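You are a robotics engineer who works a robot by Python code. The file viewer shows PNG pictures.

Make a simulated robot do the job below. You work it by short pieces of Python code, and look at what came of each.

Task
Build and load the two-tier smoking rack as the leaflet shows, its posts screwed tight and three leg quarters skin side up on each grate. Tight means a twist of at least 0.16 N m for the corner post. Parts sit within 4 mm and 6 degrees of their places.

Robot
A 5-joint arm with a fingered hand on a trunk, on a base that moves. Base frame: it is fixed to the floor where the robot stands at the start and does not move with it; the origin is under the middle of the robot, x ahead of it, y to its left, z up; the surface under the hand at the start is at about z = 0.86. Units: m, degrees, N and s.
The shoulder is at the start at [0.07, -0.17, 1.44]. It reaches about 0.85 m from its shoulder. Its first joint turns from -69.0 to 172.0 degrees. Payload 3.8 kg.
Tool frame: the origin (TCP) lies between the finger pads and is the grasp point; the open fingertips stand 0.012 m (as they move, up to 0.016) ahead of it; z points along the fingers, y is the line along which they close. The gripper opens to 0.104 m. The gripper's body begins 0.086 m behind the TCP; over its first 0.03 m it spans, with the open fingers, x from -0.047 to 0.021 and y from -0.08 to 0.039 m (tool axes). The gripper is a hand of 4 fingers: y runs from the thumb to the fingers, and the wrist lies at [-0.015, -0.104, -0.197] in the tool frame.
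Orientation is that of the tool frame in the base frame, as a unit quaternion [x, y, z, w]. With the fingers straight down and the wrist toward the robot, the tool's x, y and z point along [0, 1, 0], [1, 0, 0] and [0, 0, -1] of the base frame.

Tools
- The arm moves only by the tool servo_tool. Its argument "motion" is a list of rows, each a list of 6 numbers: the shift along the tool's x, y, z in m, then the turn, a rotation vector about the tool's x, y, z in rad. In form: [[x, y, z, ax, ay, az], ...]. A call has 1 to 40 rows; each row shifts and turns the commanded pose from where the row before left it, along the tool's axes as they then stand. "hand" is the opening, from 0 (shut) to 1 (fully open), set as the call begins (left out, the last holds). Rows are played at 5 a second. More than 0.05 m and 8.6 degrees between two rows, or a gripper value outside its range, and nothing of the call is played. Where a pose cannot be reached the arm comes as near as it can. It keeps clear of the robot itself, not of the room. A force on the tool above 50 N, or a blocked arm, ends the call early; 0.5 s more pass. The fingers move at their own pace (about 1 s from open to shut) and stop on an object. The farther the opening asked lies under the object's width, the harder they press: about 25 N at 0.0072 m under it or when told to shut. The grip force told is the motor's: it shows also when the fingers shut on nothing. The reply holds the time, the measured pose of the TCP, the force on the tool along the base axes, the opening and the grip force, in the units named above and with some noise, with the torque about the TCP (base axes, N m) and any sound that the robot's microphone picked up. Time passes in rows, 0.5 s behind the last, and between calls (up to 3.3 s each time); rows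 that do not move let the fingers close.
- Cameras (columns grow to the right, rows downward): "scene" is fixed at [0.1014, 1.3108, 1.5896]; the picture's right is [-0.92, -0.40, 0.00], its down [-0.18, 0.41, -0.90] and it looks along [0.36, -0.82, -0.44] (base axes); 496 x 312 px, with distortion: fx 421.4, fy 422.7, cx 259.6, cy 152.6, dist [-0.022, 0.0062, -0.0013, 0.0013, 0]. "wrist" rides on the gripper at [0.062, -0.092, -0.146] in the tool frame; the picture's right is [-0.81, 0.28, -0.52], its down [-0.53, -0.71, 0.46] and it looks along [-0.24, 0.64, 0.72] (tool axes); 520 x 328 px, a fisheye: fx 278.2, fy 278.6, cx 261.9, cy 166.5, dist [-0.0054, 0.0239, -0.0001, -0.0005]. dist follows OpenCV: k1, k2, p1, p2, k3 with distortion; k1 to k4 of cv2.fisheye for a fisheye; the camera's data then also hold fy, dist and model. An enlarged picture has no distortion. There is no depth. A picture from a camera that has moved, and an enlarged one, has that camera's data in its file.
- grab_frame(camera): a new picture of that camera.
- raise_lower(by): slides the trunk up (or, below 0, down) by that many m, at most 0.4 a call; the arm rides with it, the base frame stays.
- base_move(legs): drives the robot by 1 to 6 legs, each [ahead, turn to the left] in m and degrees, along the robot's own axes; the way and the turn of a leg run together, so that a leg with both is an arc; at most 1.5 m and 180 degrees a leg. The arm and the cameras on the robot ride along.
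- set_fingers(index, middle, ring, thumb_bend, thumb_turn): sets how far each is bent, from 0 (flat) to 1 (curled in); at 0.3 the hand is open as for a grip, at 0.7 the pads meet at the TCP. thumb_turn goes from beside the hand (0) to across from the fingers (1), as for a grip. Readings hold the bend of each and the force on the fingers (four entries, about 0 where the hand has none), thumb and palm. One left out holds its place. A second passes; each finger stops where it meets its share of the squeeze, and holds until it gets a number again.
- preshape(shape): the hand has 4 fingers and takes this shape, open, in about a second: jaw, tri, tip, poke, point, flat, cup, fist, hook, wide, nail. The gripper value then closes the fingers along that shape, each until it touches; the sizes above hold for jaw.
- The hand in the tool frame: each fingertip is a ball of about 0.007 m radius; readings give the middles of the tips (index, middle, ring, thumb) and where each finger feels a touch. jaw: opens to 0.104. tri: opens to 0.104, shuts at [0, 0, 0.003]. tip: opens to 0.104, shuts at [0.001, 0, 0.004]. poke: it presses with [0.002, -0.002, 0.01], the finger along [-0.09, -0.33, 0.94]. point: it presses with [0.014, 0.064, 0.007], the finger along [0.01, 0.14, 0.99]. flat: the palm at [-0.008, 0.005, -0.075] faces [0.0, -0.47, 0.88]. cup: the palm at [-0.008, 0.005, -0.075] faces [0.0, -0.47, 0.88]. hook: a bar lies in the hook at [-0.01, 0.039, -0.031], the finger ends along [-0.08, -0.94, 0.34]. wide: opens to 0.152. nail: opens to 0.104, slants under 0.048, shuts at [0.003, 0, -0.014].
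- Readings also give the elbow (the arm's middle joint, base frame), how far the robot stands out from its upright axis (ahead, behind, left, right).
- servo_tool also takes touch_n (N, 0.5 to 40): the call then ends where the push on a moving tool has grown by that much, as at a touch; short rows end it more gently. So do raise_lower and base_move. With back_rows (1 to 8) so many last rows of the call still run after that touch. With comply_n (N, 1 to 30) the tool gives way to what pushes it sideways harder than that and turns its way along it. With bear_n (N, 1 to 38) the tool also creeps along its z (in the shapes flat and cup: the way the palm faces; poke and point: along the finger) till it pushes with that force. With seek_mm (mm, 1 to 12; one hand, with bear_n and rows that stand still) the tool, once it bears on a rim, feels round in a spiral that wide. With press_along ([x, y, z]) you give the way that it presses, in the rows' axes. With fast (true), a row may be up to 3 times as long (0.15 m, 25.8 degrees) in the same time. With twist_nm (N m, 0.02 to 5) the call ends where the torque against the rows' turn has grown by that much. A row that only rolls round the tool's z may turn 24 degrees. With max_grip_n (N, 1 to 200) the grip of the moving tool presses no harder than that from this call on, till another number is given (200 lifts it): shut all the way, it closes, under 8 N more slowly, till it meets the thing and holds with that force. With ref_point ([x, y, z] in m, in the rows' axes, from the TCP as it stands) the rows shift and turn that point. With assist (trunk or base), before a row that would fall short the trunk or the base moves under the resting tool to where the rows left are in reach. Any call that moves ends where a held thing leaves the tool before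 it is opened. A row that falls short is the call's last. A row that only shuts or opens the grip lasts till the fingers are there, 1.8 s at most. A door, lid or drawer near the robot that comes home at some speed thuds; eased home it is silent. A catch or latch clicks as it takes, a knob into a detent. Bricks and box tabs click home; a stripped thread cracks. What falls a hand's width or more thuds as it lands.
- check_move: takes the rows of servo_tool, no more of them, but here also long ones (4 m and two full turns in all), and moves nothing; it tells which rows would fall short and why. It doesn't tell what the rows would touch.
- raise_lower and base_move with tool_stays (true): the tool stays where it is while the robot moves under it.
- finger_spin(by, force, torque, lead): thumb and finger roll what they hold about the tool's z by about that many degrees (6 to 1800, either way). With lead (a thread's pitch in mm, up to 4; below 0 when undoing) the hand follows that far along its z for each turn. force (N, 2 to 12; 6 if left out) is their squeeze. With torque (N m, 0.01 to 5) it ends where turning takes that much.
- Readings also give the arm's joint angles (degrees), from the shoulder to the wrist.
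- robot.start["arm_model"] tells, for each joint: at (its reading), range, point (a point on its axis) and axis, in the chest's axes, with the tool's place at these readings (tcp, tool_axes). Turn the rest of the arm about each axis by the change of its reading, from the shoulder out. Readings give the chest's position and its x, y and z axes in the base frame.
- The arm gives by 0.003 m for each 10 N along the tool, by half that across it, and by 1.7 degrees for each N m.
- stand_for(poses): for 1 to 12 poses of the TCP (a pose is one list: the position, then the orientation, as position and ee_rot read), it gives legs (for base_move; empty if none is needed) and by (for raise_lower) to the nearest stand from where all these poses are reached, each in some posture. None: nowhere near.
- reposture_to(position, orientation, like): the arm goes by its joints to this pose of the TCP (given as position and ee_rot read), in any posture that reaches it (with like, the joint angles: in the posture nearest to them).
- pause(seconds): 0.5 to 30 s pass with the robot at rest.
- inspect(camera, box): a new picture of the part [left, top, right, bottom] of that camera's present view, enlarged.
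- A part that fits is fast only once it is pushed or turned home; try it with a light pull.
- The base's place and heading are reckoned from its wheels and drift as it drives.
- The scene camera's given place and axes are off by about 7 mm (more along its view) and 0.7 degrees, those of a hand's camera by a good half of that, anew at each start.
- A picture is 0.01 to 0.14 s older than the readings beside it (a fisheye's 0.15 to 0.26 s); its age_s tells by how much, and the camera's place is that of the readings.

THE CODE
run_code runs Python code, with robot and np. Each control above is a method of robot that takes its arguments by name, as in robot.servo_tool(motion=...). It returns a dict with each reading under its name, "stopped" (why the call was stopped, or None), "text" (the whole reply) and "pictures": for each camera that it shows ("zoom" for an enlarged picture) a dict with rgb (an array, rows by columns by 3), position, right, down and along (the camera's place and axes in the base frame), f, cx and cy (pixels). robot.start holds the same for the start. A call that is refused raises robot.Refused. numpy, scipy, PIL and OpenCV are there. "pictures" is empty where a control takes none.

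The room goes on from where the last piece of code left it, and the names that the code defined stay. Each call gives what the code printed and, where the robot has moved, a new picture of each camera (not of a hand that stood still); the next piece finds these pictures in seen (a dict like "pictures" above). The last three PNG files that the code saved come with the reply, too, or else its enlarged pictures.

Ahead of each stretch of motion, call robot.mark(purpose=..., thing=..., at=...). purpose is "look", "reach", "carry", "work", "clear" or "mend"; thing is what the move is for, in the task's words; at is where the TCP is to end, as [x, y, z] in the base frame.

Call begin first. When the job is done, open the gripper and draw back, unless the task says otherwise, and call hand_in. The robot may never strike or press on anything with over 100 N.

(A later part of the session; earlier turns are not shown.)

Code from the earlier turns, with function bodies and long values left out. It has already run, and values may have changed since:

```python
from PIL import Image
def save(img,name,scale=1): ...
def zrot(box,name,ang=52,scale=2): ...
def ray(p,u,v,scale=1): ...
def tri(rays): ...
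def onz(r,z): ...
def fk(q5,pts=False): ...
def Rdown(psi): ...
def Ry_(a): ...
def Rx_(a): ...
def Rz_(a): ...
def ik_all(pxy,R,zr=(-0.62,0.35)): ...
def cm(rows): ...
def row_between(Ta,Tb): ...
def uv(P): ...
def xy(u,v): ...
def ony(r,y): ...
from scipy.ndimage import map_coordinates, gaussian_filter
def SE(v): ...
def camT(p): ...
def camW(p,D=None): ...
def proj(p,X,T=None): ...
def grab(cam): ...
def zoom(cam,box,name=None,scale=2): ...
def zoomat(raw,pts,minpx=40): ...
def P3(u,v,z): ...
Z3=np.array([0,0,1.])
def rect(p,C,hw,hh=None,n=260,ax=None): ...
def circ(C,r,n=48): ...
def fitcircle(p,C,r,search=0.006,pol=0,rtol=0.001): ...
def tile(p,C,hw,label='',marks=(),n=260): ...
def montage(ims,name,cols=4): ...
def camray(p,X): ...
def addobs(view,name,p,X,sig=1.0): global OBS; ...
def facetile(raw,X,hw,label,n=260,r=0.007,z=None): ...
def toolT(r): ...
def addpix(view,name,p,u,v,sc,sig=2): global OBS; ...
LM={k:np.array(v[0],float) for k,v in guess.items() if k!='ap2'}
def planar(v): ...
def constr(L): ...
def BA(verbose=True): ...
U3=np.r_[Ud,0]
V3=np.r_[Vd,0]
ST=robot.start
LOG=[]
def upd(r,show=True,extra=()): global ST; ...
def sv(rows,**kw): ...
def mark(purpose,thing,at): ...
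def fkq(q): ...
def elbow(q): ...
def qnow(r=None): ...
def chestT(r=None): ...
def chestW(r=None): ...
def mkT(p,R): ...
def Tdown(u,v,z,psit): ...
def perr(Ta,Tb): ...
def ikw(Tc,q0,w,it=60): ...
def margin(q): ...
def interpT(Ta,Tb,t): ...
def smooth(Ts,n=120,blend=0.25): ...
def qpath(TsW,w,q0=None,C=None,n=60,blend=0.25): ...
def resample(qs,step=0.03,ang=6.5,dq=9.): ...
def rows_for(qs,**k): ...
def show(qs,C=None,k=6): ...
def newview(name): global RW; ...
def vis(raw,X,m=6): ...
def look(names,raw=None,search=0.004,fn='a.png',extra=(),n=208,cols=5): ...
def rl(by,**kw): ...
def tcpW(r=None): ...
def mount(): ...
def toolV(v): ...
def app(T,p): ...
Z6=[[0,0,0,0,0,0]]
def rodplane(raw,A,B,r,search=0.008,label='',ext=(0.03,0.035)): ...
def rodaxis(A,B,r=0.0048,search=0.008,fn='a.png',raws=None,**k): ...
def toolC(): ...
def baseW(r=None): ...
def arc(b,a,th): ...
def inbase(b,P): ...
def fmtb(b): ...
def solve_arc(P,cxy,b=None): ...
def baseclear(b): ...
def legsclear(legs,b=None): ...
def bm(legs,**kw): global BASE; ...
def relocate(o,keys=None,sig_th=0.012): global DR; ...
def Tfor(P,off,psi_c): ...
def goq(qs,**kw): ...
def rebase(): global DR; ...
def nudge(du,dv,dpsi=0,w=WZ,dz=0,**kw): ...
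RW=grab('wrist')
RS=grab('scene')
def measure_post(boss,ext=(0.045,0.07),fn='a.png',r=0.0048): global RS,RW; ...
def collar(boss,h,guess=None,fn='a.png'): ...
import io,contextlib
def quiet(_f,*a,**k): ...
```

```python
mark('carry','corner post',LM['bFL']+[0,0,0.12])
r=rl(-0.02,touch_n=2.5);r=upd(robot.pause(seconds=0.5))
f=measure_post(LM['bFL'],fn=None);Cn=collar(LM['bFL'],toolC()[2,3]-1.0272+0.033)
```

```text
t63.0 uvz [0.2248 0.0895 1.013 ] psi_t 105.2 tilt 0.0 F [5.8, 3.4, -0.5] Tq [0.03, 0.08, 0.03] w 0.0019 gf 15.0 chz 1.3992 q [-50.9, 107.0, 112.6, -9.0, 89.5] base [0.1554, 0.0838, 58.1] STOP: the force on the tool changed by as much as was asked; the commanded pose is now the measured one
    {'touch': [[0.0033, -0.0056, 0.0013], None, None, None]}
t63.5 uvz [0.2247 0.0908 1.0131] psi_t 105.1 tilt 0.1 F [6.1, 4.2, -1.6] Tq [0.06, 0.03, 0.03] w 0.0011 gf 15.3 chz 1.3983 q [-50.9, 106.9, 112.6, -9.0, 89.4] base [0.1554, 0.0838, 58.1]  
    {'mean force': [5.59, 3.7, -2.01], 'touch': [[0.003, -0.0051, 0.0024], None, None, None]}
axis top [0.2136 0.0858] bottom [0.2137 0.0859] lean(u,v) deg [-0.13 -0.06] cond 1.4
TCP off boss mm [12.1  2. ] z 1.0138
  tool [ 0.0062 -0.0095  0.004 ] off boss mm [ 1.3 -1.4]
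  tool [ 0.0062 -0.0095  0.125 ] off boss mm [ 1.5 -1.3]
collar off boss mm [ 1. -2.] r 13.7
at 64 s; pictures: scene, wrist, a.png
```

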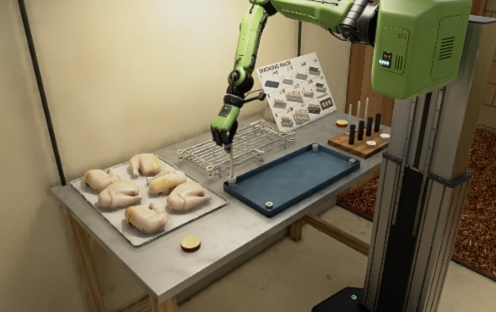

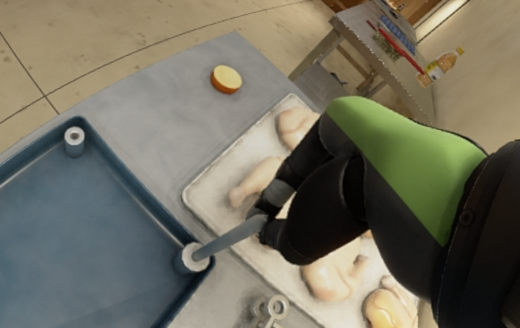

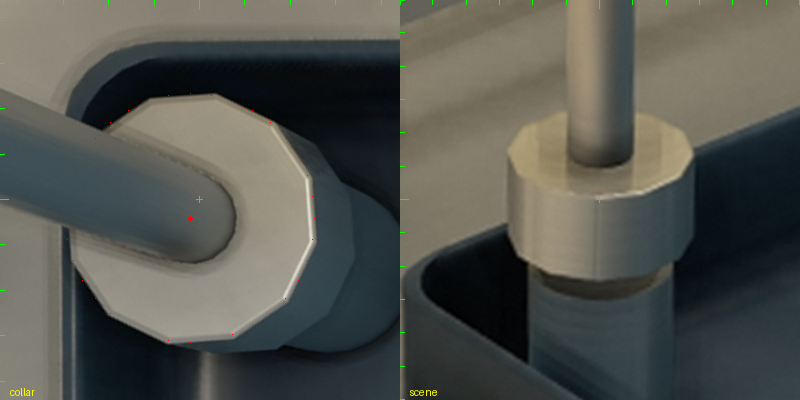

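```python
TT=toolC();P=f(TT[2,3]);d=P-app(TT,[0.0012,0,0]);print(d@U3,d@V3)
mark('work','corner post',P)
r=nudge(d@U3+0.0008,d@V3+0.0002,step=0.004,hand=0.25,tail=Z6*2);print(r['fingertips'])
f=measure_post(LM['bFL'],fn='a.png')
```

```text
-0.010474354648706908 -0.0022871433369891555
t65.2 uvz [0.212  0.0851 1.0051] psi_t 105.2 tilt 0.1 F [0.0, 0.6, -0.7] Tq [0.01, 0.03, 0.01] w 0.0234 gf 0.1 chz 1.3973 q [-51.5, 105.1, 113.6, -10.0, 87.5] base [0.1553, 0.0837, 58.1]  
    {'mean force': [0.51, -0.07, -0.1], 'touch': [None, [-0.0034, 0.0071, -0.0279], None, None], "joints allow a turn about the tool's z of": [10.0, -10.0]}
[[-0.0002, 0.0202, 0.0037], [-0.009, -0.0044, -0.047], [-0.0242, -0.0072, -0.0567], [-0.0002, -0.0229, 0.0033]]
axis top [0.2132 0.0861] bottom [0.2133 0.0862] lean(u,v) deg [-0.04 -0.02] cond 1.4
TCP off boss mm [ 0.3 -1.9] z 1.0056
  tool [-0.001   0.0004  0.004 ] off boss mm [ 0.9 -1. ]
  tool [-0.001   0.0004  0.125 ] off boss mm [ 1. -1.]
at 65 s; pictures: scene, wrist, a.png
```

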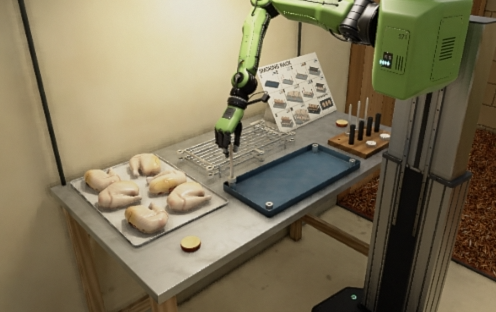

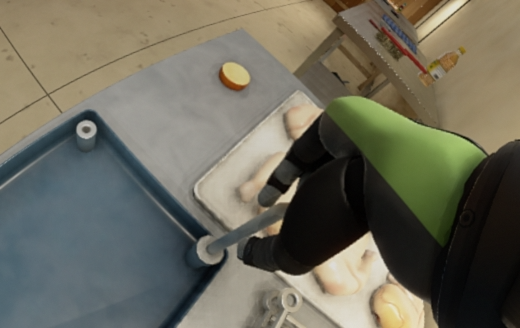

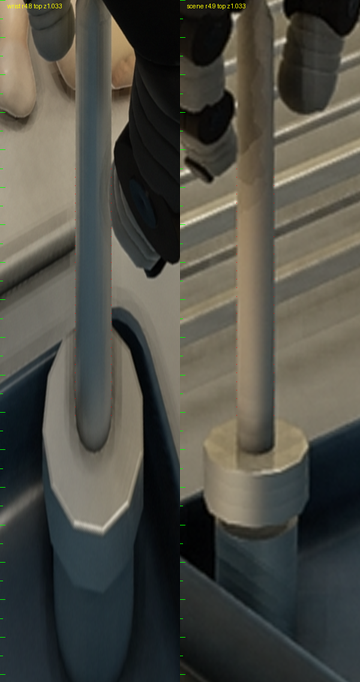

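```python
r=rl(0.007)
def collar_gap(boss,fn='a.png',extra=()):
    global RS,RW
    RS=grab('scene');RW=grab('wrist')
    im2,_=facetile(RS,boss+[0,0,0.01],0.025,'scene',n=400,r=0)
    C=boss+[0,0,0.016];z=zoomat(RW,circ(C,0.028));im=tile(z,C,0.022,'collar',[],n=400)
    montage([im,im2]+list(extra),fn);return im2
im0=collar_gap(LM['bFL'])
r=upd(robot.finger_spin(by=360,force=8));print(r['text'])
collar_gap(LM['bFL'],extra=[im0]);
```

```text
t65.9 uvz [0.2123 0.0844 1.0131] psi_t 105.2 tilt 0.1 F [-0.4, -0.5, 0.3] Tq [0.03, 0.01, -0.03] w 0.0234 gf 0.1 chz 1.405 q [-51.5, 105.1, 113.7, -10.1, 87.5] base [0.1553, 0.0837, 58.1]  
t78.9 uvz [0.2127 0.0845 1.0132] psi_t 105.2 tilt 0.1 F [0.0, 0.0, -0.5] Tq [0.01, -0.02, 0.03] w 0.0103 gf 0.0 chz 1.4048 q [-51.5, 105.1, 113.7, -10.1, 87.6] base [0.1554, 0.0838, 58.1]  
    {'mean force': [-0.4, 0.11, 0.19], 'fingers rolled': 382.0, 'strokes': 5}
clock: 78.9
position: [0.67, 0.2411, 1.0132]
ee_rot: [0.083, 0.997, 0.0, -0.001]
force: [0.0, 0.0, -0.5]
mean force: [-0.4, 0.11, 0.19]
wrist_torque: [0.01, -0.02, 0.03]
width: 0.0103
grasp_force: 0.0
shape: tip
bend: [0.66, 0.95, 0.97, 0.66, 1.0]
finger forces: [0.0, 0.0, 0.0, 0.1, 0.0, 0.0]
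fingertips: [[0.0068, 0.0128, 0.0038], [-0.0088, -0.0028, -0.051], [-0.025, -0.0055, -0.0577], [-0.003, -0.0148, 0.0028]]
joint angles: [-51.5, 105.1, 0.0, 113.7, 0.0, -10.1, 87.6]
elbow: [0.6583, -0.0337, 1.437]
trunk travel left (down, up): [-0.857, 0.083]
robot x, y, heading: [0.1554, 0.0838, 58.1]
stands out: [0.449, 0.272, 0.309, 0.569]
chest position: [0.1539, 0.0899, 1.4048]
chest axes: [[0.5241, 0.8517, 0.0002], [-0.8517, 0.5241, 0.0001], [0.0, -0.0002, 1.0]]
fingers rolled: 382.0
strokes: 5
at 79 s; pictures: scene, wrist, a.png
```

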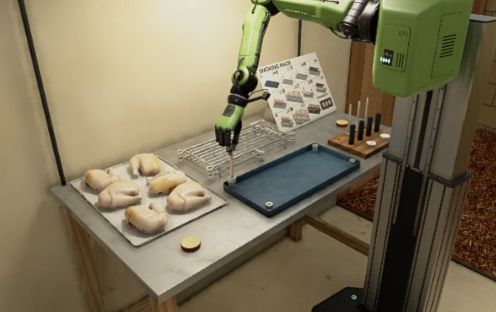

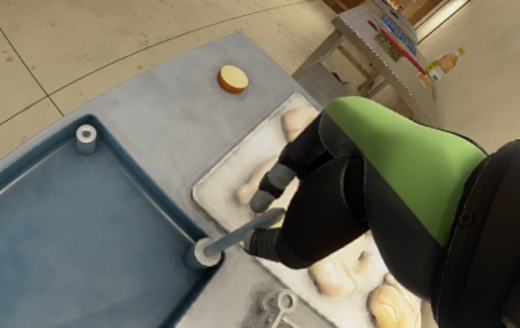

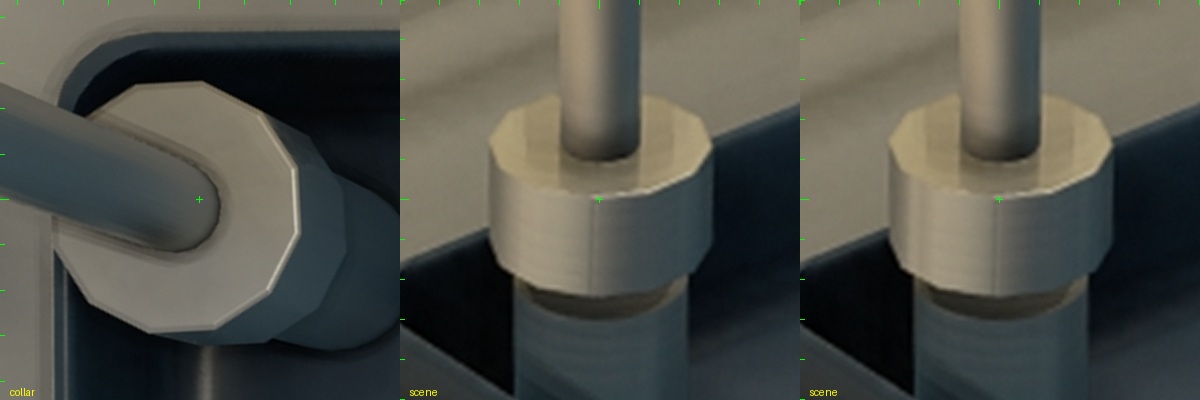

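```python
def collar_angle(boss,h=0.0195,raw=None):
    raw=raw or RW;C=boss+[0,0,h];z=zoomat(raw,circ(C,0.026));Cn,rn,sc=fitcircle(z,C,0.0133,search=0.004,rtol=0.0003)
    n=400;hw=0.018;res=2*hw/n;g=gaussian_filter(np.sqrt(rect(z,Cn,hw,n=n).astype(float).mean(2)),1.2);gy,gx=np.gradient(g);G=np.hypot(gx,gy)
    t=np.linspace(0,2*np.pi,360,endpoint=False);best=[]
    for a in np.arange(0,30,1.):
        rr=np.cos(np.radians(15))/np.cos((t-np.radians(a))%np.radians(30)-np.radians(15))
        best.append(max((np.sqrt(map_coordinates(G,[(n-1)/2+dy+R/res*rr*np.sin(t),(n-1)/2+dx+R/res*rr*np.cos(t)],order=1)).mean()) for R in rn+np.arange(0,5)*0.00012 for dx in(-1.5,0,1.5) for dy in(-1.5,0,1.5)))
    return int(np.argmax(best)),round(max(best)/min(best),2)   # clockwise seen from above, mod 30
print(collar_angle(LM['bFL']))
r=sv(Z6*3,hand=0,max_grip_n=200);print(r['fingertips'],r['finger forces'])
RW=grab('wrist');print(collar_angle(LM['bFL']))
r=sv([[0,0,0,0,0,np.radians(3)]]*4+Z6*2,twist_nm=0.2);print(r['fingertips'],r['finger forces'])
im=collar_gap(LM['bFL']);print(collar_angle(LM['bFL']))
```

```text
(12, np.float64(1.49))
t80.6 uvz [0.2124 0.0841 1.0127] psi_t 105.2 tilt 0.2 F [-1.9, 1.5, -0.4] Tq [0.03, -0.02, -0.01] w 0.0023 gf 24.7 chz 1.4048 q [-51.5, 104.9, 113.8, -10.2, 87.4] base [0.1553, 0.0837, 58.1]  
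    {'mean force': [-0.92, 0.04, 0.05], 'touch': [[-0.0006, 0.0036, 0.0045], None, None, [-0.0015, -0.0051, 0.0034]], "joints allow a turn about the tool's z of": [10.0, -10.0]}
[[0.0016, 0.0077, 0.0044], [-0.0097, -0.0034, -0.0561], [-0.0256, -0.0051, -0.0641], [-0.0001, -0.0095, 0.0034]] [22.9, 0.0, 0.0, 0.0, 22.7, 0.0]
(12, np.float64(1.49))
t82.7 uvz [0.211  0.0861 1.0136] psi_t 93.1 tilt 0.0 F [-0.2, -1.5, -0.4] Tq [0.04, -0.01, 0.01] w 0.0 gf 24.6 chz 1.4055 q [-51.9, 105.1, 118.0, -21.8, 97.0] base [0.1553, 0.0837, 58.1] STOP: stopped in row 6: the held thing left the tool; the commanded pose is now the measured one
    {'mean force': [0.11, 0.23, 0.41], "joints allow a turn about the tool's z of": [0.0, -20.0], 'stopped in row 6': 'the held thing left the tool; the commanded pose is now the measured one'}
[[0.0044, -0.0122, -0.0027], [-0.0088, -0.0016, -0.0539], [-0.0256, -0.0051, -0.0641], [-0.006, 0.0065, -0.0011]] [0.0, 0.1, 0.1, 0.0, 0.1, 0.0]
(5, np.float64(1.14))
at 83 s; pictures: scene, wrist, a.png
```

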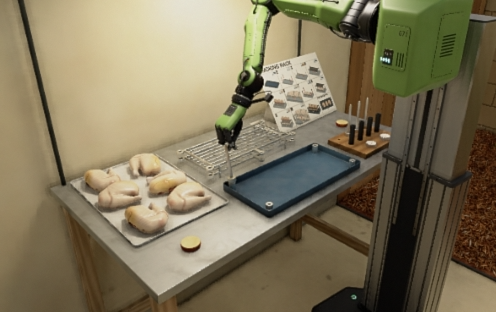

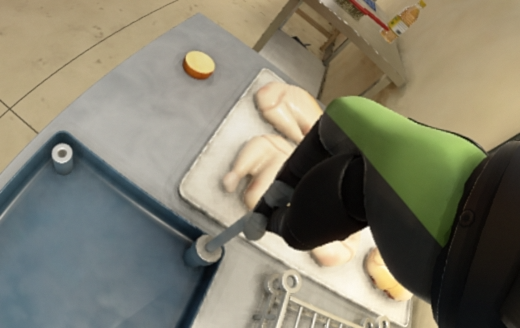

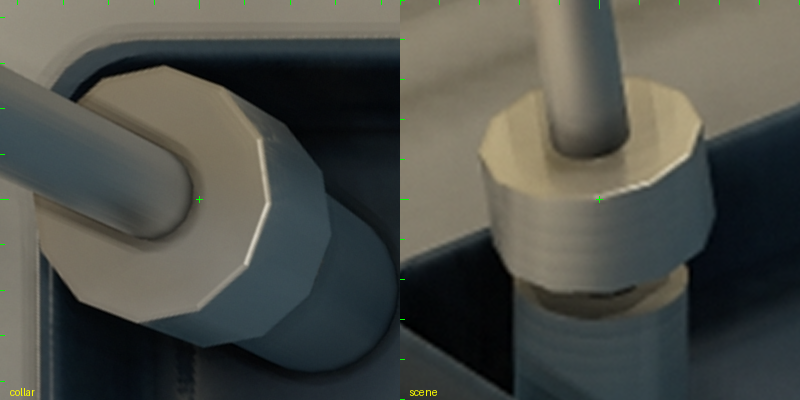

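```python
print(LOG[-1]['text'])
TT=toolC()
f=rodaxis(LM['bFL']+[0,0,0.09]+0.006*U3+0.006*V3,LM['bFL']+[0,0,0.03]+0.002*U3+0.002*V3,ext=(0.07,0.045),search=0.01,fn='b.png')
for z in (TT[2,3]-0.004,0.895): print('  tool',app(np.linalg.inv(TT),f(z)),'off boss mm',np.round(1e3*(uv(f(z))-uv(LM['bFL'])),1))
z=zoom('wrist',[180,165,320,290]);zs=zoom('scene',[205,105,255,200])
montage([Image.fromarray(z['rgb']),Image.fromarray(zs['rgb']).resize((827,520),Image.LANCZOS).crop((200,0,720,520))],'a.png')
```

```text
clock: 82.7
position: [0.6708, 0.2389, 1.0136]
ee_rot: [0.187, 0.982, 0.0, 0.0]
force: [-0.2, -1.5, -0.4]
mean force: [0.11, 0.23, 0.41]
wrist_torque: [0.04, -0.01, 0.01]
width: 0.0
grasp_force: 24.6
shape: tip
bend: [0.76, 0.97, 1.0, 0.73, 1.0]
finger forces: [0.0, 0.1, 0.1, 0.0, 0.1, 0.0]
fingertips: [[0.0044, -0.0122, -0.0027], [-0.0088, -0.0016, -0.0539], [-0.0256, -0.0051, -0.0641], [-0.006, 0.0065, -0.0011]]
joint angles: [-51.9, 105.1, 0.0, 118.0, 0.0, -21.8, 97.0]
elbow: [0.6589, -0.0383, 1.4373]
joints allow a turn about the tool's z of: [0.0, -20.0]
trunk travel left (down, up): [-0.857, 0.083]
robot x, y, heading: [0.1553, 0.0837, 58.1]
stands out: [0.444, 0.272, 0.309, 0.571]
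chest position: [0.1541, 0.0897, 1.4055]
chest axes: [[0.5242, 0.8516, 0.0002], [-0.8516, 0.5242, 0.0003], [0.0002, -0.0003, 1.0]]
stopped in row 6: the held thing left the tool; the commanded pose is now the measured one
axis top [0.225  0.0872] bottom [0.2162 0.0864] lean(u,v) deg [8.42 0.79] cond 1.2
  tool [-0.0027  0.0166  0.004 ] off boss mm [16.4  0.4]
  tool [-0.0001 -0.0001  0.119 ] off boss mm [-0.5 -1.2]
at 83 s; pictures: b.png, a.png
```

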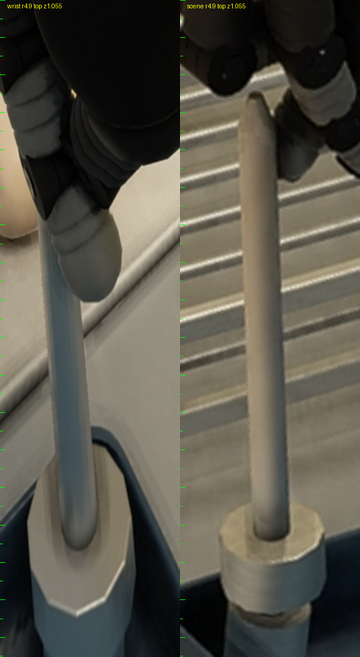

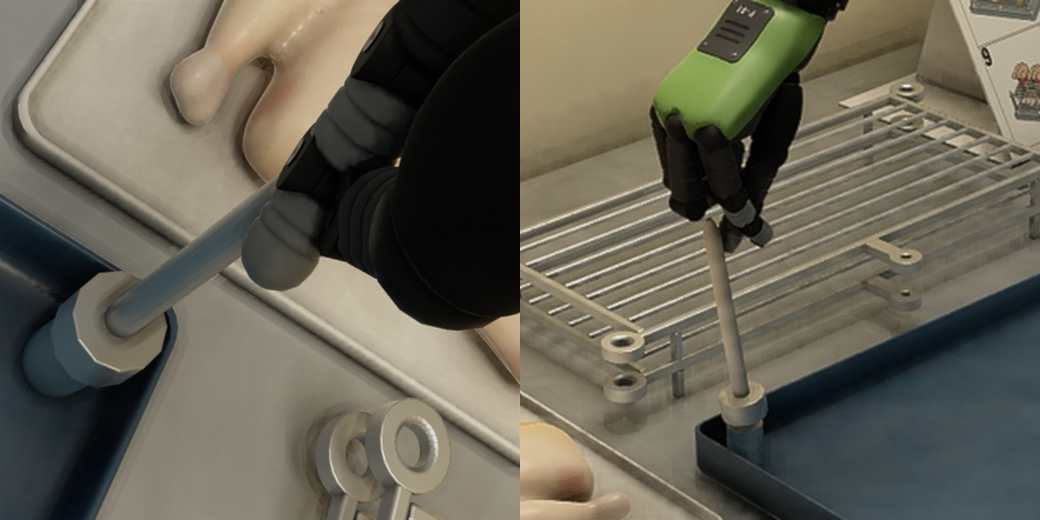

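```python
mark('mend','corner post',LM['bFL']+[0,0,0.16])
r=rl(0.042)
r=upd(robot.preshape(shape='tri'),extra=('fingertips','bend'))
RW=grab('wrist');RS=grab('scene');TT=toolC()
f=rodaxis(LM['bFL']+[0,0,0.12]+0.016*U3,LM['bFL']+[0,0,0.03]+0.004*U3,ext=(0.05,0.045),search=0.01,fn='b.png')
for z in (1.01,0.895): print('  tool',app(np.linalg.inv(TT),f(z)),'off boss mm',np.round(1e3*(uv(f(z))-uv(LM['bFL'])),1))
```

```text
t83.8 uvz [0.2124 0.0871 1.0556] psi_t 93.1 tilt 0.0 F [-0.3, -0.6, -1.5] Tq [0.0, 0.0, -0.03] w 0.0 gf 24.7 chz 1.4468 q [-51.8, 105.0, 118.0, -21.7, 97.0] base [0.1553, 0.0837, 58.1]  
t84.8 uvz [0.2125 0.0865 1.056 ] psi_t 93.1 tilt 0.0 F [-0.3, -0.5, 0.1] Tq [0.04, -0.01, -0.03] w 0.0939 gf 0.1 chz 1.447 q [-51.8, 105.1, 118.0, -21.8, 97.0] base [0.1553, 0.0837, 58.1]  
    {'bend': [0.35, 0.37, 0.96, 0.33, 0.99], 'fingertips': [[0.007, 0.0493, 0.006], [-0.0086, 0.0498, 0.0046], [-0.0254, -0.0065, -0.057], [-0.0025, -0.0538, 0.0027]]}
axis top [0.2155 0.0878] bottom [0.2128 0.0859] lean(u,v) deg [1.78 1.21] cond 1.1
  tool [-0.0022  0.0035  0.0476] off boss mm [3.1 0.5]
  tool [ 0.0008 -0.      0.1626] off boss mm [-0.5 -1.9]
at 85 s; pictures: scene, wrist, b.png
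```

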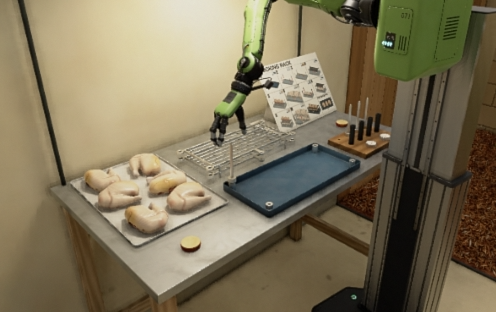

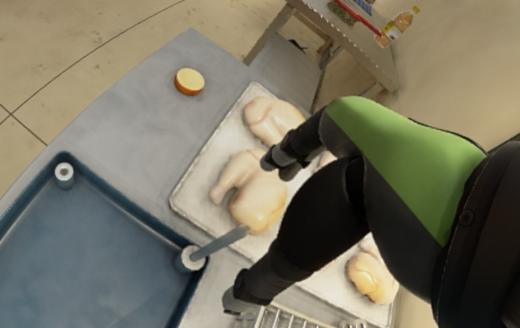

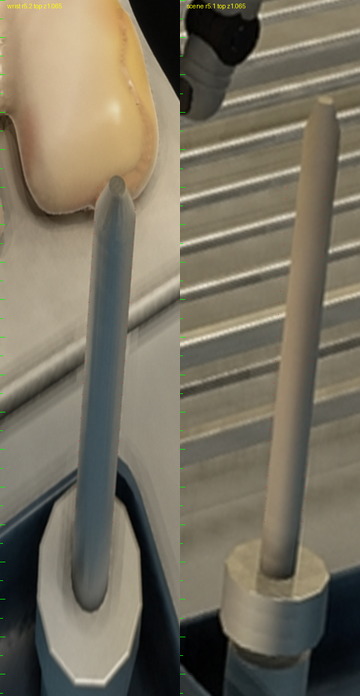

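```python
r=upd(robot.pause(seconds=0.5),show=False)
im=collar_gap(LM['bFL']);TT=toolC()
f=rodaxis(LM['bFL']+[0,0,0.12],LM['bFL']+[0,0,0.03],ext=(0.05,0.045),search=0.008,fn=None)
for z in (1.01,0.895): print('  tool',app(np.linalg.inv(TT),f(z)),'off boss mm',np.round(1e3*(uv(f(z))-uv(LM['bFL'])),1))
print(collar_angle(LM['bFL']))
newview('w6');o=look(['bNL','ap1'],fn=None)
```

```text
axis top [0.2133 0.0862] bottom [0.2132 0.0861] lean(u,v) deg [0.11 0.07] cond 1.1
  tool [-0.0006  0.0016  0.0476] off boss mm [ 1. -1.]
  tool [-0.0001  0.0012  0.1626] off boss mm [ 0.8 -1.1]
(10, np.float64(1.39))
bNL d(u,v) mm [ 1.4 -1.4] r 11.0 sc 1.20
ap1 d(u,v) mm [ 2.5 -0.2] r 26.0 sc 0.68
at 85 s; pictures: scene, wrist, a.png
```

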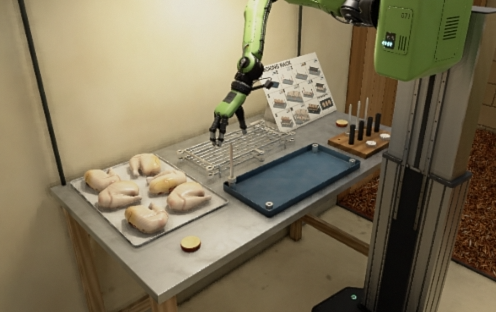

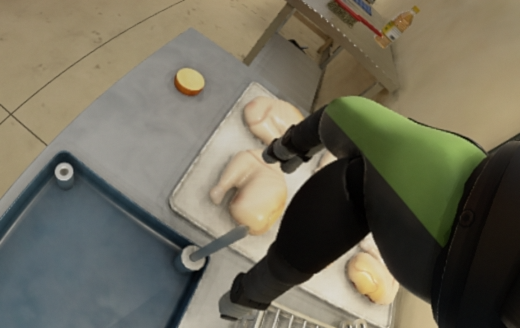

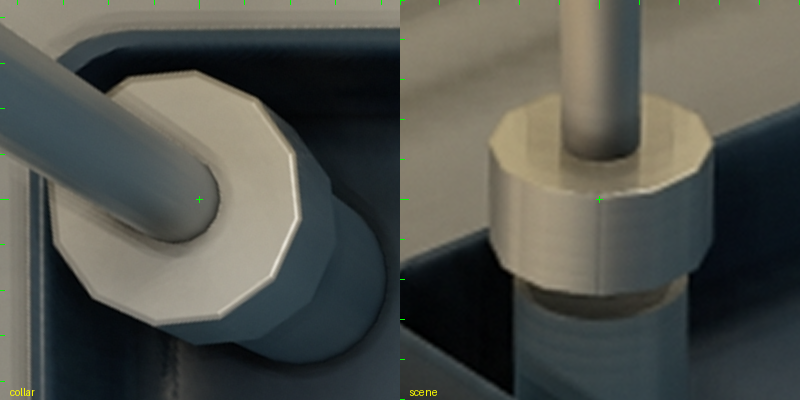

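```python
relocate(o,['bNL'])
mark('work','corner post',LM['bFL']+[0,0,0.115])
r=rl(1.010-toolC()[2,3])
r=sv(Z6*4,hand=0,max_grip_n=25);print(r['fingertips'],r['finger forces'])
def tq(n=4):
    A=[]
    for i in range(n):
        r=upd(robot.pause(seconds=0.5),show=False);A.append(np.r_[r['mean force'],r['wrist_torque']])
    return np.mean(A,0)
print(tq(3))
RW=grab('wrist');print(collar_angle(LM['bFL']))
```

```text
reloc shift mm [ 0.7 -1.8] deg 0.00 res mm [0. 0.]
t86.5 uvz [0.211  0.0865 1.0077] psi_t 93.1 tilt 0.0 F [-0.1, 0.0, 0.3] Tq [-0.01, 0.01, -0.01] w 0.1028 gf 0.0 chz 1.3986 q [-51.8, 105.4, 118.0, -21.8, 97.3] base [0.1553, 0.0837, 58.1]  
t92.4 uvz [0.2104 0.0864 1.0081] psi_t 93.1 tilt 0.0 F [-1.0, -0.7, -0.5] Tq [0.03, -0.02, 0.0] w 0.0013 gf 0.1 chz 1.3995 q [-51.8, 105.2, 118.0, -21.8, 97.2] base [0.1553, 0.0837, 58.1]  
    {'mean force': [0.06, 0.08, 0.0], "joints allow a turn about the tool's z of": [0.0, -20.0]}
[[0.0089, 0.0206, 0.0041], [-0.0088, 0.0038, 0.0043], [-0.025, -0.0072, -0.0545], [0.0003, -0.0058, 0.0035]] [0.0, 0.0, 0.0, 0.0, 0.0, 0.0]
[-0.1067 -0.0233  0.1     0.0133  0.0067 -0.0133]
(3, np.float64(1.24))
at 94 s; pictures: scene, wrist, 282_zoom.png
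```

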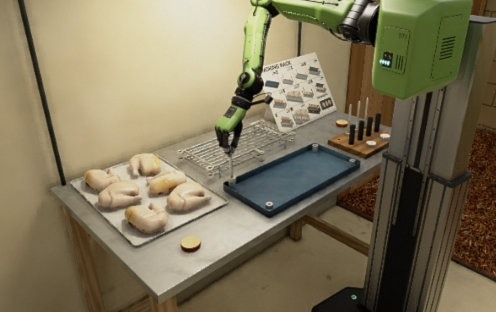

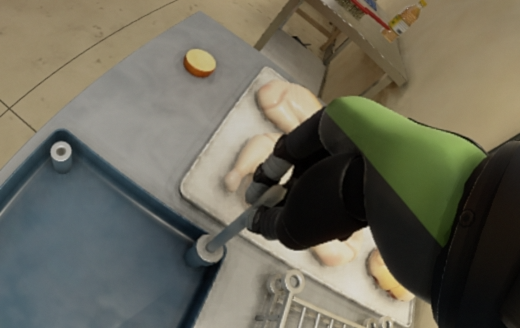

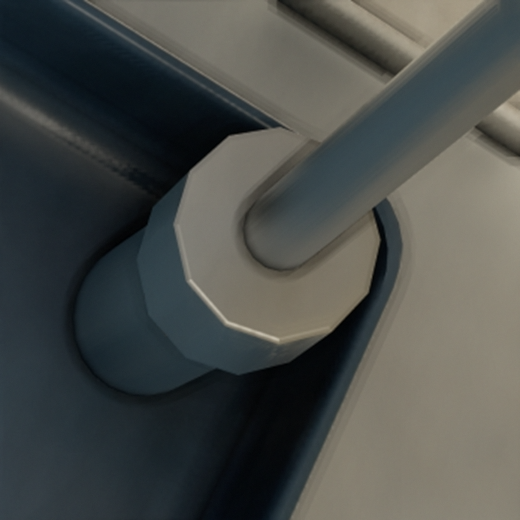

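```python
print(ST['text'])
RS=grab('scene');TT=toolC()
f=rodaxis(LM['bFL']+[0,0,0.10],LM['bFL']+[0,0,0.03],ext=(0.07,0.045),search=0.01,fn='b.png')
for z in (TT[2,3]-0.004,0.895): print('  tool',app(np.linalg.inv(TT),f(z)),'off boss mm',np.round(1e3*(uv(f(z))-uv(LM['bFL'])),1))
z=zoom('wrist',[215,150,315,250]);zs=zoom('scene',[212,115,250,165])
montage([Image.fromarray(z['rgb']),Image.fromarray(zs['rgb']).resize((827,520),Image.LANCZOS).crop((150,0,670,520))],'a.png')
```

```text
clock: 93.9
position: [0.6707, 0.2412, 1.008]
ee_rot: [0.187, 0.982, 0.0, 0.0]
force: [-0.5, -0.7, -0.2]
mean force: [-0.46, 0.3, -0.16]
wrist_torque: [0.02, 0.0, -0.03]
width: 0.0002
grasp_force: 18.5
shape: tri
bend: [0.63, 0.73, 1.0, 0.7, 1.0]
finger forces: [11.5, 4.2, 0.0, 0.0, 18.1, 0.0]
fingertips: [[0.0087, 0.0158, 0.0043], [-0.0099, -0.0026, 0.0008], [-0.025, -0.0061, -0.0638], [0.0018, -0.0007, 0.0017]]
touch: [[0.0068, 0.013, 0.0039], [-0.0002, 0.0115, -0.0064], -, [0.0003, 0.0017, 0.0017]]
joint angles: [-51.8, 105.2, 0.0, 118.0, 0.0, -21.7, 97.2]
elbow: [0.6594, -0.0353, 1.4286]
trunk travel left (down, up): [-0.852, 0.088]
robot x, y, heading: [0.1553, 0.0837, 58.1]
stands out: [0.446, 0.272, 0.309, 0.571]
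chest position: [0.1536, 0.089, 1.3995]
chest axes: [[0.5241, 0.8517, -0.0001], [-0.8517, 0.5241, 0.0004], [0.0004, -0.0001, 1.0]]
axis top [0.2198 0.0829] bottom [0.2143 0.0861] lean(u,v) deg [ 4.5  -2.68] cond 1.3
  tool [0.0031 0.0103 0.004 ] off boss mm [ 8.3 -4.8]
  tool [-0.0017  0.0015  0.1136] off boss mm [-0.3  0.3]
at 94 s; pictures: b.png, a.png
```

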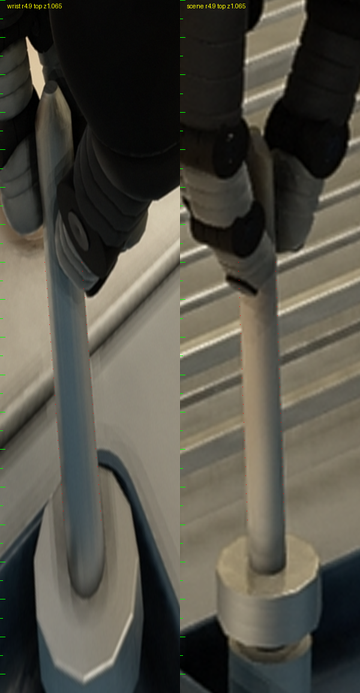

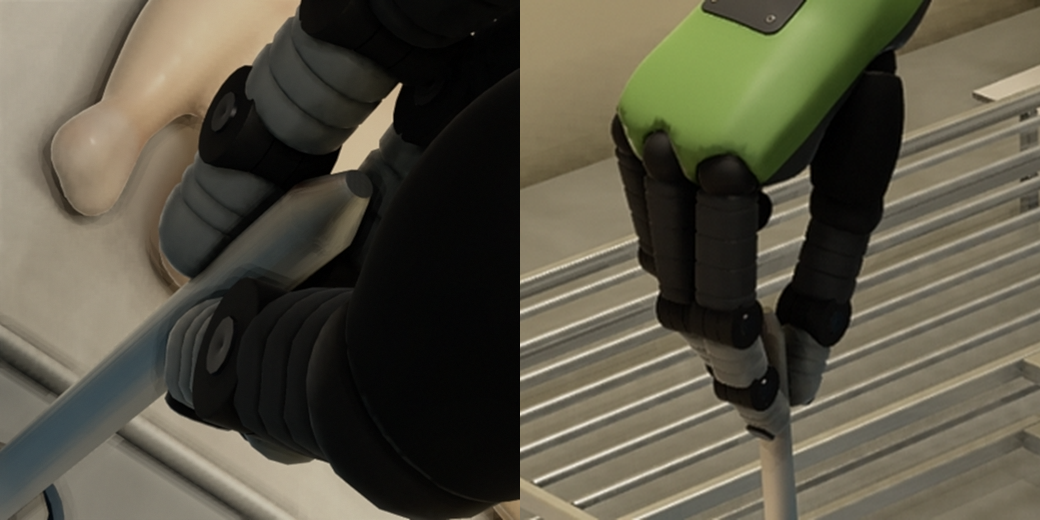

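```python
mark('mend','corner post',LM['bFL']+[0,0,0.115])
r=sv(Z6*3,hand=0.3);print(r['fingertips'])
r=upd(robot.pause(seconds=0.5),show=False)
def postcheck(boss,fn='a.png',extra=(),ang=True):
    im=collar_gap(boss,fn,extra);TT=toolC()
    f=rodaxis(boss+[0,0,0.095],boss+[0,0,0.03],ext=(0.02,0.02),search=0.008,fn=None)
    print('  post in tool',app(np.linalg.inv(TT),f(TT[2,3]-0.004)),'tcp z %.4f'%TT[2,3],'angle',collar_angle(boss) if ang else '')
    return im,f
im0,f=postcheck(LM['bFL'])
```

```text
t95.5 uvz [0.2118 0.0862 1.0083] psi_t 93.1 tilt 0.0 F [0.5, -0.3, 0.6] Tq [-0.01, 0.01, -0.01] w 0.0318 gf 0.1 chz 1.3995 q [-51.8, 105.2, 118.0, -21.8, 97.2] base [0.1553, 0.0837, 58.1]  
    {'mean force': [-0.02, -0.15, -0.5], "joints allow a turn about the tool's z of": [0.0, -20.0]}
[[0.0093, 0.0221, 0.0047], [-0.0091, 0.0225, 0.0028], [-0.025, -0.0076, -0.056], [0.0007, -0.0231, 0.0026]]
axis top [0.2126 0.0871] bottom [0.2124 0.087 ] lean(u,v) deg [0.15 0.09] cond 1.1
  post in tool [-0.0014  0.0019  0.004 ] tcp z 1.0088 angle (14, np.float64(1.45))
at 96 s; pictures: scene, wrist, a.png
```

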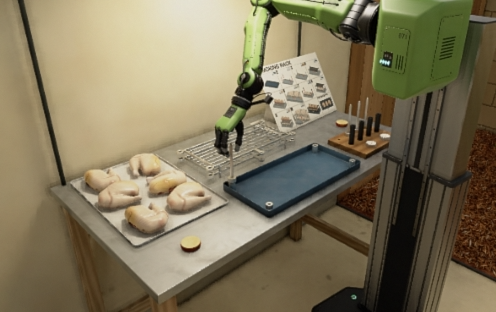

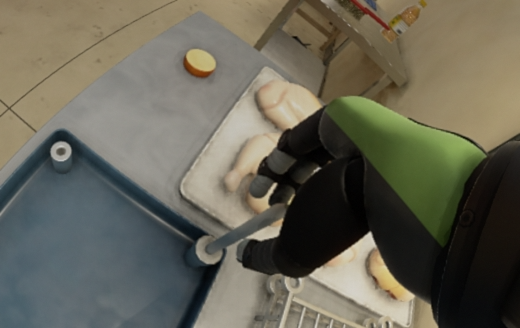

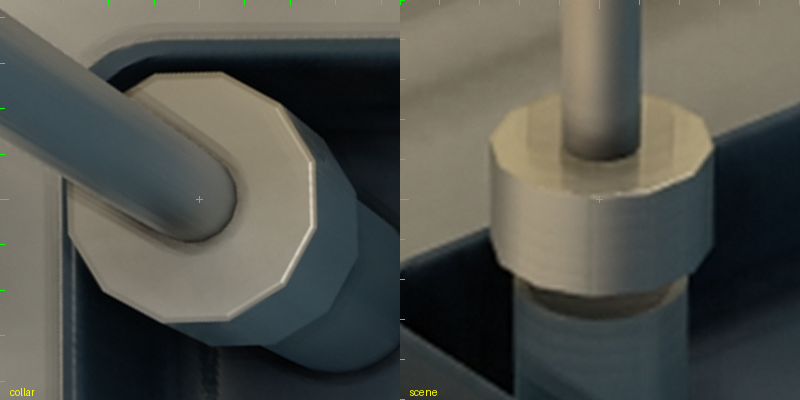

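```python
r=rl(0.042);r=upd(robot.preshape(shape='tip'),show=False)
r=nudge(0.0017,0.0018,step=0.002,hand=0.2)
r=rl(1.012-tcpW()[2,3]);r=upd(robot.pause(seconds=0.5),show=False)
im0,f=postcheck(LM['bFL'],fn='b.png')
mark('work','corner post',LM['bFL']+[0,0,0.117])
r=upd(robot.finger_spin(by=15,force=6),extra=('fingertips',))
im,f=postcheck(LM['bFL'],extra=[im0])
```

```text
t97.2 uvz [0.2099 0.0879 1.0493] psi_t 93.1 tilt 0.0 F [0.6, 0.7, -0.7] Tq [-0.01, -0.01, -0.02] w 0.0317 gf 0.0 chz 1.4418 q [-51.9, 105.1, 117.9, -21.6, 97.1] base [0.1553, 0.0837, 58.1]  
t99.3 uvz [0.2129 0.0887 1.0505] psi_t 93.1 tilt 0.0 F [0.9, 0.1, 0.0] Tq [0.01, 0.0, 0.0] w 0.0549 gf 0.1 chz 1.4419 q [-51.8, 105.5, 117.6, -21.4, 97.5] base [0.1553, 0.0837, 58.1]  
    {"joints allow a turn about the tool's z of": [0.0, -20.0]}
t101.0 uvz [0.2128 0.0878 1.0134] psi_t 93.1 tilt 0.0 F [0.0, -0.8, 0.4] Tq [0.03, 0.03, -0.01] w 0.0211 gf 0.1 chz 1.4028 q [-51.8, 105.5, 117.6, -21.3, 97.5] base [0.1553, 0.0837, 58.1]  
axis top [0.2126 0.0871] bottom [0.2125 0.0869] lean(u,v) deg [0.04 0.23] cond 1.1
  post in tool [0.0005 0.0003 0.004 ] tcp z 1.0131 angle (14, np.float64(1.47))
t108.8 uvz [0.2126 0.0883 1.013 ] psi_t 93.1 tilt 0.0 F [-0.3, -1.2, -0.7] Tq [0.0, 0.0, 0.0] w 0.0153 gf 0.1 chz 1.4028 q [-51.8, 105.5, 117.6, -21.4, 97.4] base [0.1553, 0.0837, 58.1] STOP: it turns too hard, or the strokes slip, at about 0.03 N m
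    {'mean force': [-0.15, -0.89, 0.07], 'fingertips': [[0.0061, 0.0131, 0.0026], [-0.008, -0.0034, -0.0517], [-0.025, -0.006, -0.0574], [-0.0051, -0.0152, 0.0035]], 'fingers rolled': 17.0, 'strokes': 2}
axis top [0.2126 0.0871] bottom [0.2126 0.0871] lean(u,v) deg [0. 0.] cond 1.1
  post in tool [0.0007 0.0004 0.004 ] tcp z 1.0130 angle (11, np.float64(1.44))
at 109 s; pictures: scene, wrist, b.png, a.png
```

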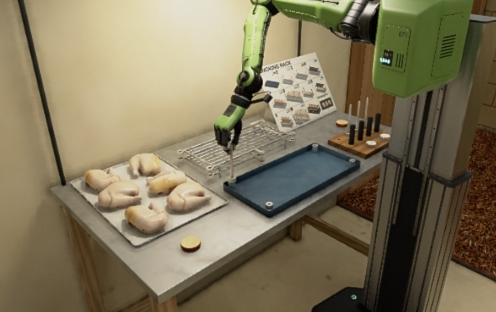

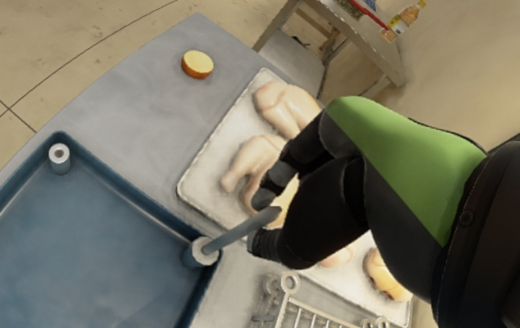

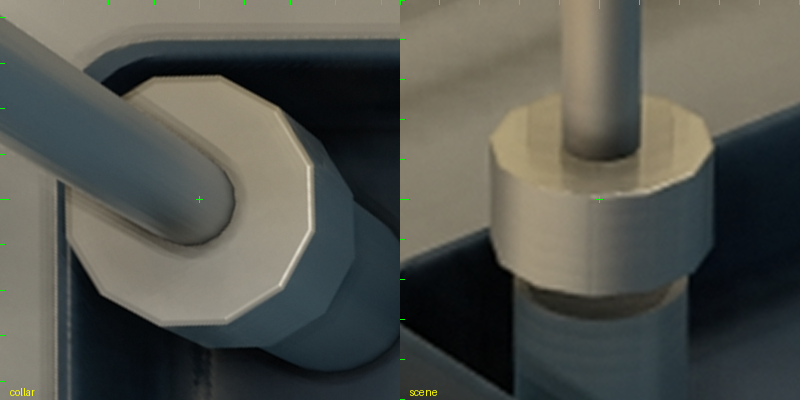

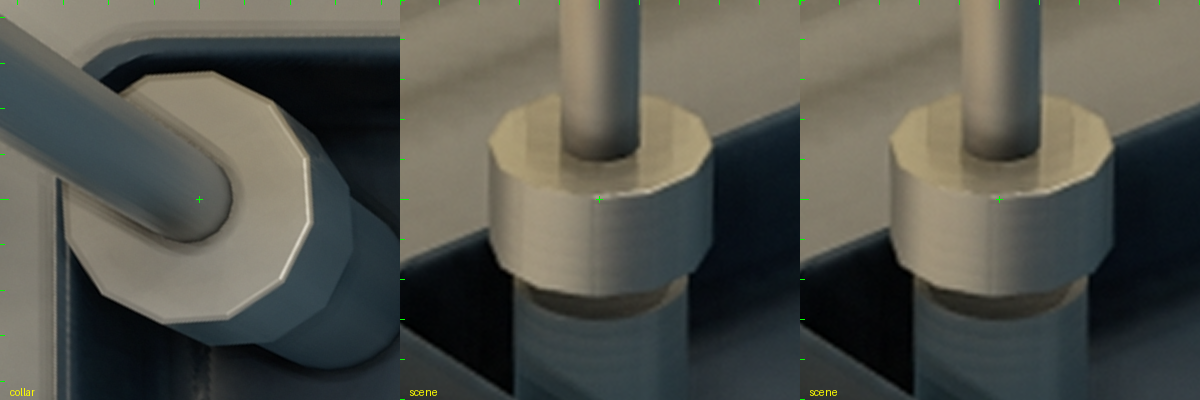

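```python
WT=[1,1,1,.03,.03,1]
def twist_path(deg,P=None,dz=0,n=None,w=WT,q0=None):
    """turn the tool clockwise (seen from above) by deg about the upright through P"""
    C=chestW();q=qnow() if q0 is None else q0;T=C@fkq(q);P=T[:3,3] if P is None else P;n=n or max(2,int(abs(deg)/2));qs=[q]
    for t in np.linspace(0,1,n+1)[1:]:
        R=Rz_(-np.radians(deg*t));Tt=mkT(P+R@(T[:3,3]-P)+dz*t*Z3,R@T[:3,:3]);q,e=ikw(np.linalg.inv(C)@Tt,q,w);qs.append(q)
    return np.array(qs),e
qs,e=twist_path(16,dz=-0.001);print(e[:3]*1e3,np.degrees(e[3:]))
r=sv(Z6*3,hand=0,max_grip_n=10);print(r['fingertips'],r['finger forces'])
r=upd(robot.pause(seconds=0.5),show=False)
im0,f=postcheck(LM['bFL'],fn=None) if False else postcheck(LM['bFL'])
for i in range(2):
    qs,e=twist_path(8,dz=-0.0005)
    r=goq(qs,ang=3,tail=Z6*2);print(r['fingertips'][0],r['fingertips'][3],r['finger forces'],tq(2))
    im,f=postcheck(LM['bFL'],extra=[im0])
    if r['stopped']: break
```

```text
[ 0.0532  0.063  -0.1481] [-0.2433 -1.8027  0.0001]
t110.5 uvz [0.2122 0.0907 1.0122] psi_t 93.1 tilt 0.0 F [-0.3, -1.0, 0.1] Tq [0.0, 0.01, -0.01] w 0.0074 gf 10.1 chz 1.4028 q [-51.8, 105.4, 117.6, -21.4, 97.4] base [0.1553, 0.0837, 58.1]  
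    {'mean force': [-0.35, -0.59, 0.06], 'touch': [[0.0009, 0.0045, 0.0031], None, None, [0.0005, -0.0053, 0.0031]], "joints allow a turn about the tool's z of": [0.0, -20.0]}
[[0.001, 0.0087, 0.0026], [-0.0083, -0.0032, -0.0535], [-0.0245, -0.0074, -0.0619], [0.0003, -0.0104, 0.0024]] [8.0, 0.0, 0.1, 0.1, 9.5, 0.0]
axis top [0.2123 0.0875] bottom [0.2123 0.0875] lean(u,v) deg [0. 0.] cond 1.1
  post in tool [ 0.0016 -0.0003  0.004 ] tcp z 1.0123 angle (11, np.float64(1.45))
t112.6 uvz [0.212  0.0903 1.012 ] psi_t 85.2 tilt 1.6 F [0.1, 0.0, -0.2] Tq [0.01, 0.02, 0.01] w 0.0073 gf 10.0 chz 1.403 q [-53.8, 109.1, 119.4, -27.6, 107.8] base [0.1553, 0.0837, 58.1]  
    {'mean force': [-0.5, 0.21, -0.27], 'touch': [[0.0, 0.0057, 0.0026], None, None, [-0.0007, -0.0051, 0.0032]], "joints allow a turn about the tool's z of": [10.0, -30.0]}
[0.001, 0.0087, 0.0026] [-0.0012, -0.0103, 0.0027] [8.9, 0.0, 0.0, 0.0, 9.0, 0.0] [-0.285 -0.09   0.52  -0.015 -0.015  0.005]
axis top [0.2117 0.0883] bottom [0.2117 0.0883] lean(u,v) deg [0. 0.] cond 1.0
  post in tool [0.0008 0.0001 0.004 ] tcp z 1.0131 angle (11, np.float64(1.38))
t115.2 uvz [0.2121 0.0905 1.012 ] psi_t 77.3 tilt 1.8 F [-1.0, -1.3, 1.2] Tq [-0.02, 0.0, 0.02] w 0.0062 gf 9.7 chz 1.403 q [-56.1, 113.2, 121.2, -34.3, 118.4] base [0.1553, 0.0837, 58.1]  
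    {'mean force': [-0.65, -0.61, 1.03], 'touch': [[0.001, 0.0048, 0.0031], None, None, [-0.0005, -0.0053, 0.0034]], "joints allow a turn about the tool's z of": [0.0, -10.0]}
[0.0019, 0.0079, 0.0029] [-0.0012, -0.0103, 0.0027] [8.8, 0.0, 0.0, 0.1, 10.5, 0.1] [-0.415 -1.24   0.45  -0.01  -0.01   0.035]
axis top [0.2119 0.088 ] bottom [0.212  0.0878] lean(u,v) deg [-0.11  0.14] cond 1.2
  post in tool [0.0005 0.0007 0.004 ] tcp z 1.0135 angle (15, np.float64(1.41))
at 116 s; pictures: scene, wrist, a.png
```

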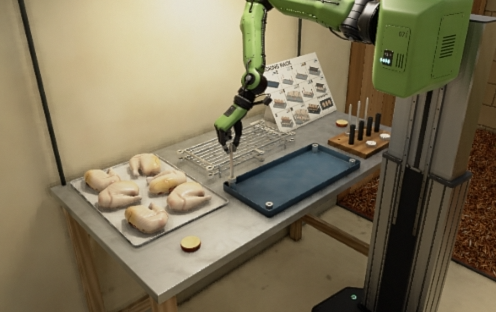

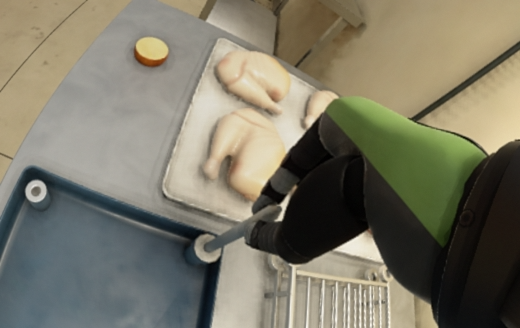

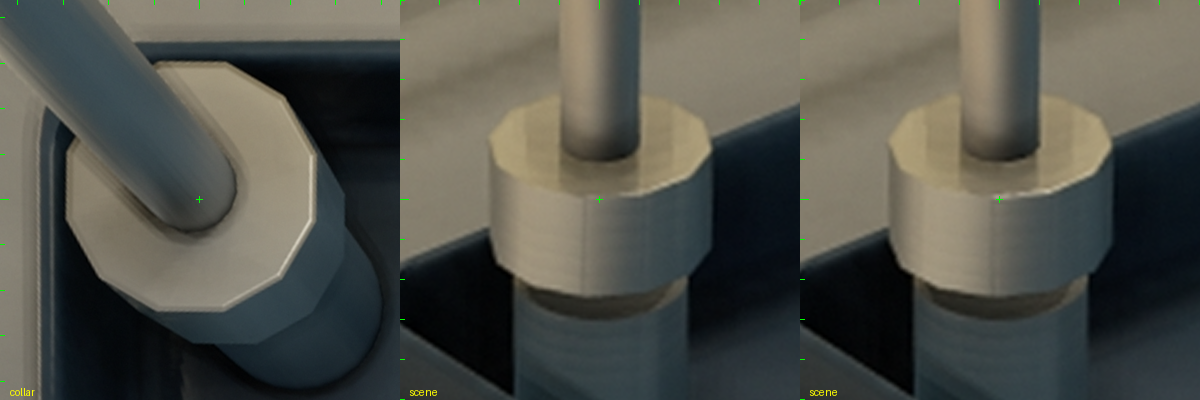

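```python
im0=im
r=upd(robot.finger_spin(by=540,force=12),extra=('fingertips',))
im,f=postcheck(LM['bFL'],extra=[im0])
```

```text
t136.7 uvz [0.212  0.0899 1.0112] psi_t 77.2 tilt 2.0 F [-0.5, 0.6, -0.1] Tq [-0.02, 0.0, -0.01] w 0.0148 gf 0.1 chz 1.4028 q [-56.2, 113.3, 121.1, -34.2, 118.5] base [0.1553, 0.0837, 58.1] STOP: it turns too hard, or the strokes slip, at about 0.04 N m
    {'fingertips': [[0.0008, 0.0133, 0.0042], [-0.008, -0.0037, -0.0509], [-0.0248, -0.0056, -0.0601], [0.0004, -0.0149, 0.0023]], 'fingers rolled': 431.0, 'strokes': 10}
axis top [0.2118 0.0881] bottom [0.2118 0.0881] lean(u,v) deg [0. 0.] cond 1.2
  post in tool [0.0005 0.0004 0.004 ] tcp z 1.0132 angle (12, np.float64(1.47))
at 137 s; pictures: scene, wrist, a.png
```

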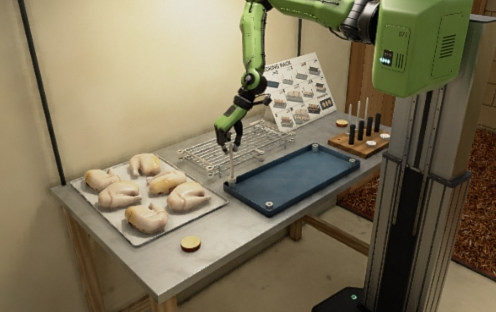

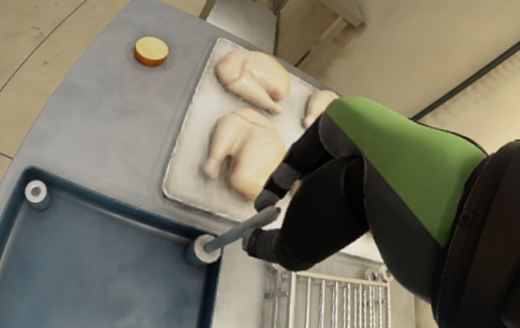

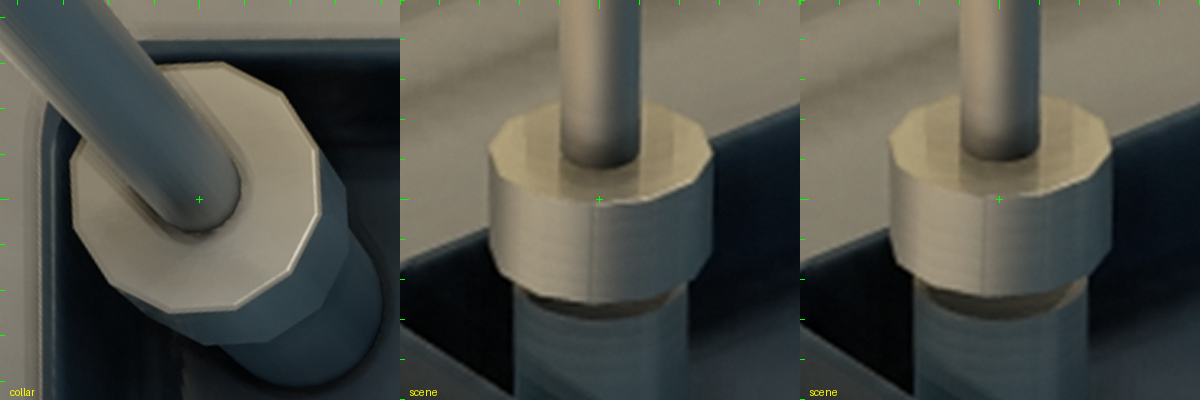

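```python
im0=im
r=upd(robot.finger_spin(by=1440,force=12,lead=1.0),extra=('fingertips',))
im,f=postcheck(LM['bFL'],extra=[im0])
```

```text
t201.2 uvz [0.2112 0.089  1.011 ] psi_t 77.2 tilt 2.0 F [-1.9, -0.5, -0.7] Tq [-0.02, -0.05, -0.01] w 0.0033 gf 10.2 chz 1.4028 q [-56.5, 113.7, 121.0, -34.2, 118.9] base [0.1553, 0.0837, 58.1] STOP: the wrist has no room to roll
    {'mean force': [-0.54, -0.44, 0.06], 'fingertips': [[0.0007, 0.0084, 0.004], [-0.0088, -0.0032, -0.0577], [-0.0249, -0.0045, -0.0643], [-0.0001, -0.0104, 0.003]], 'touch': [[0.0004, 0.0032, 0.0038], None, None, [0.0007, -0.0062, 0.003]], 'fingers rolled': 1369.0, 'strokes': 29}
axis top [0.212  0.0878] bottom [0.212  0.0878] lean(u,v) deg [0. 0.] cond 1.2
  post in tool [0.0012 0.0001 0.004 ] tcp z 1.0119 angle (16, np.float64(1.44))
at 201 s; pictures: scene, wrist, a.png
```

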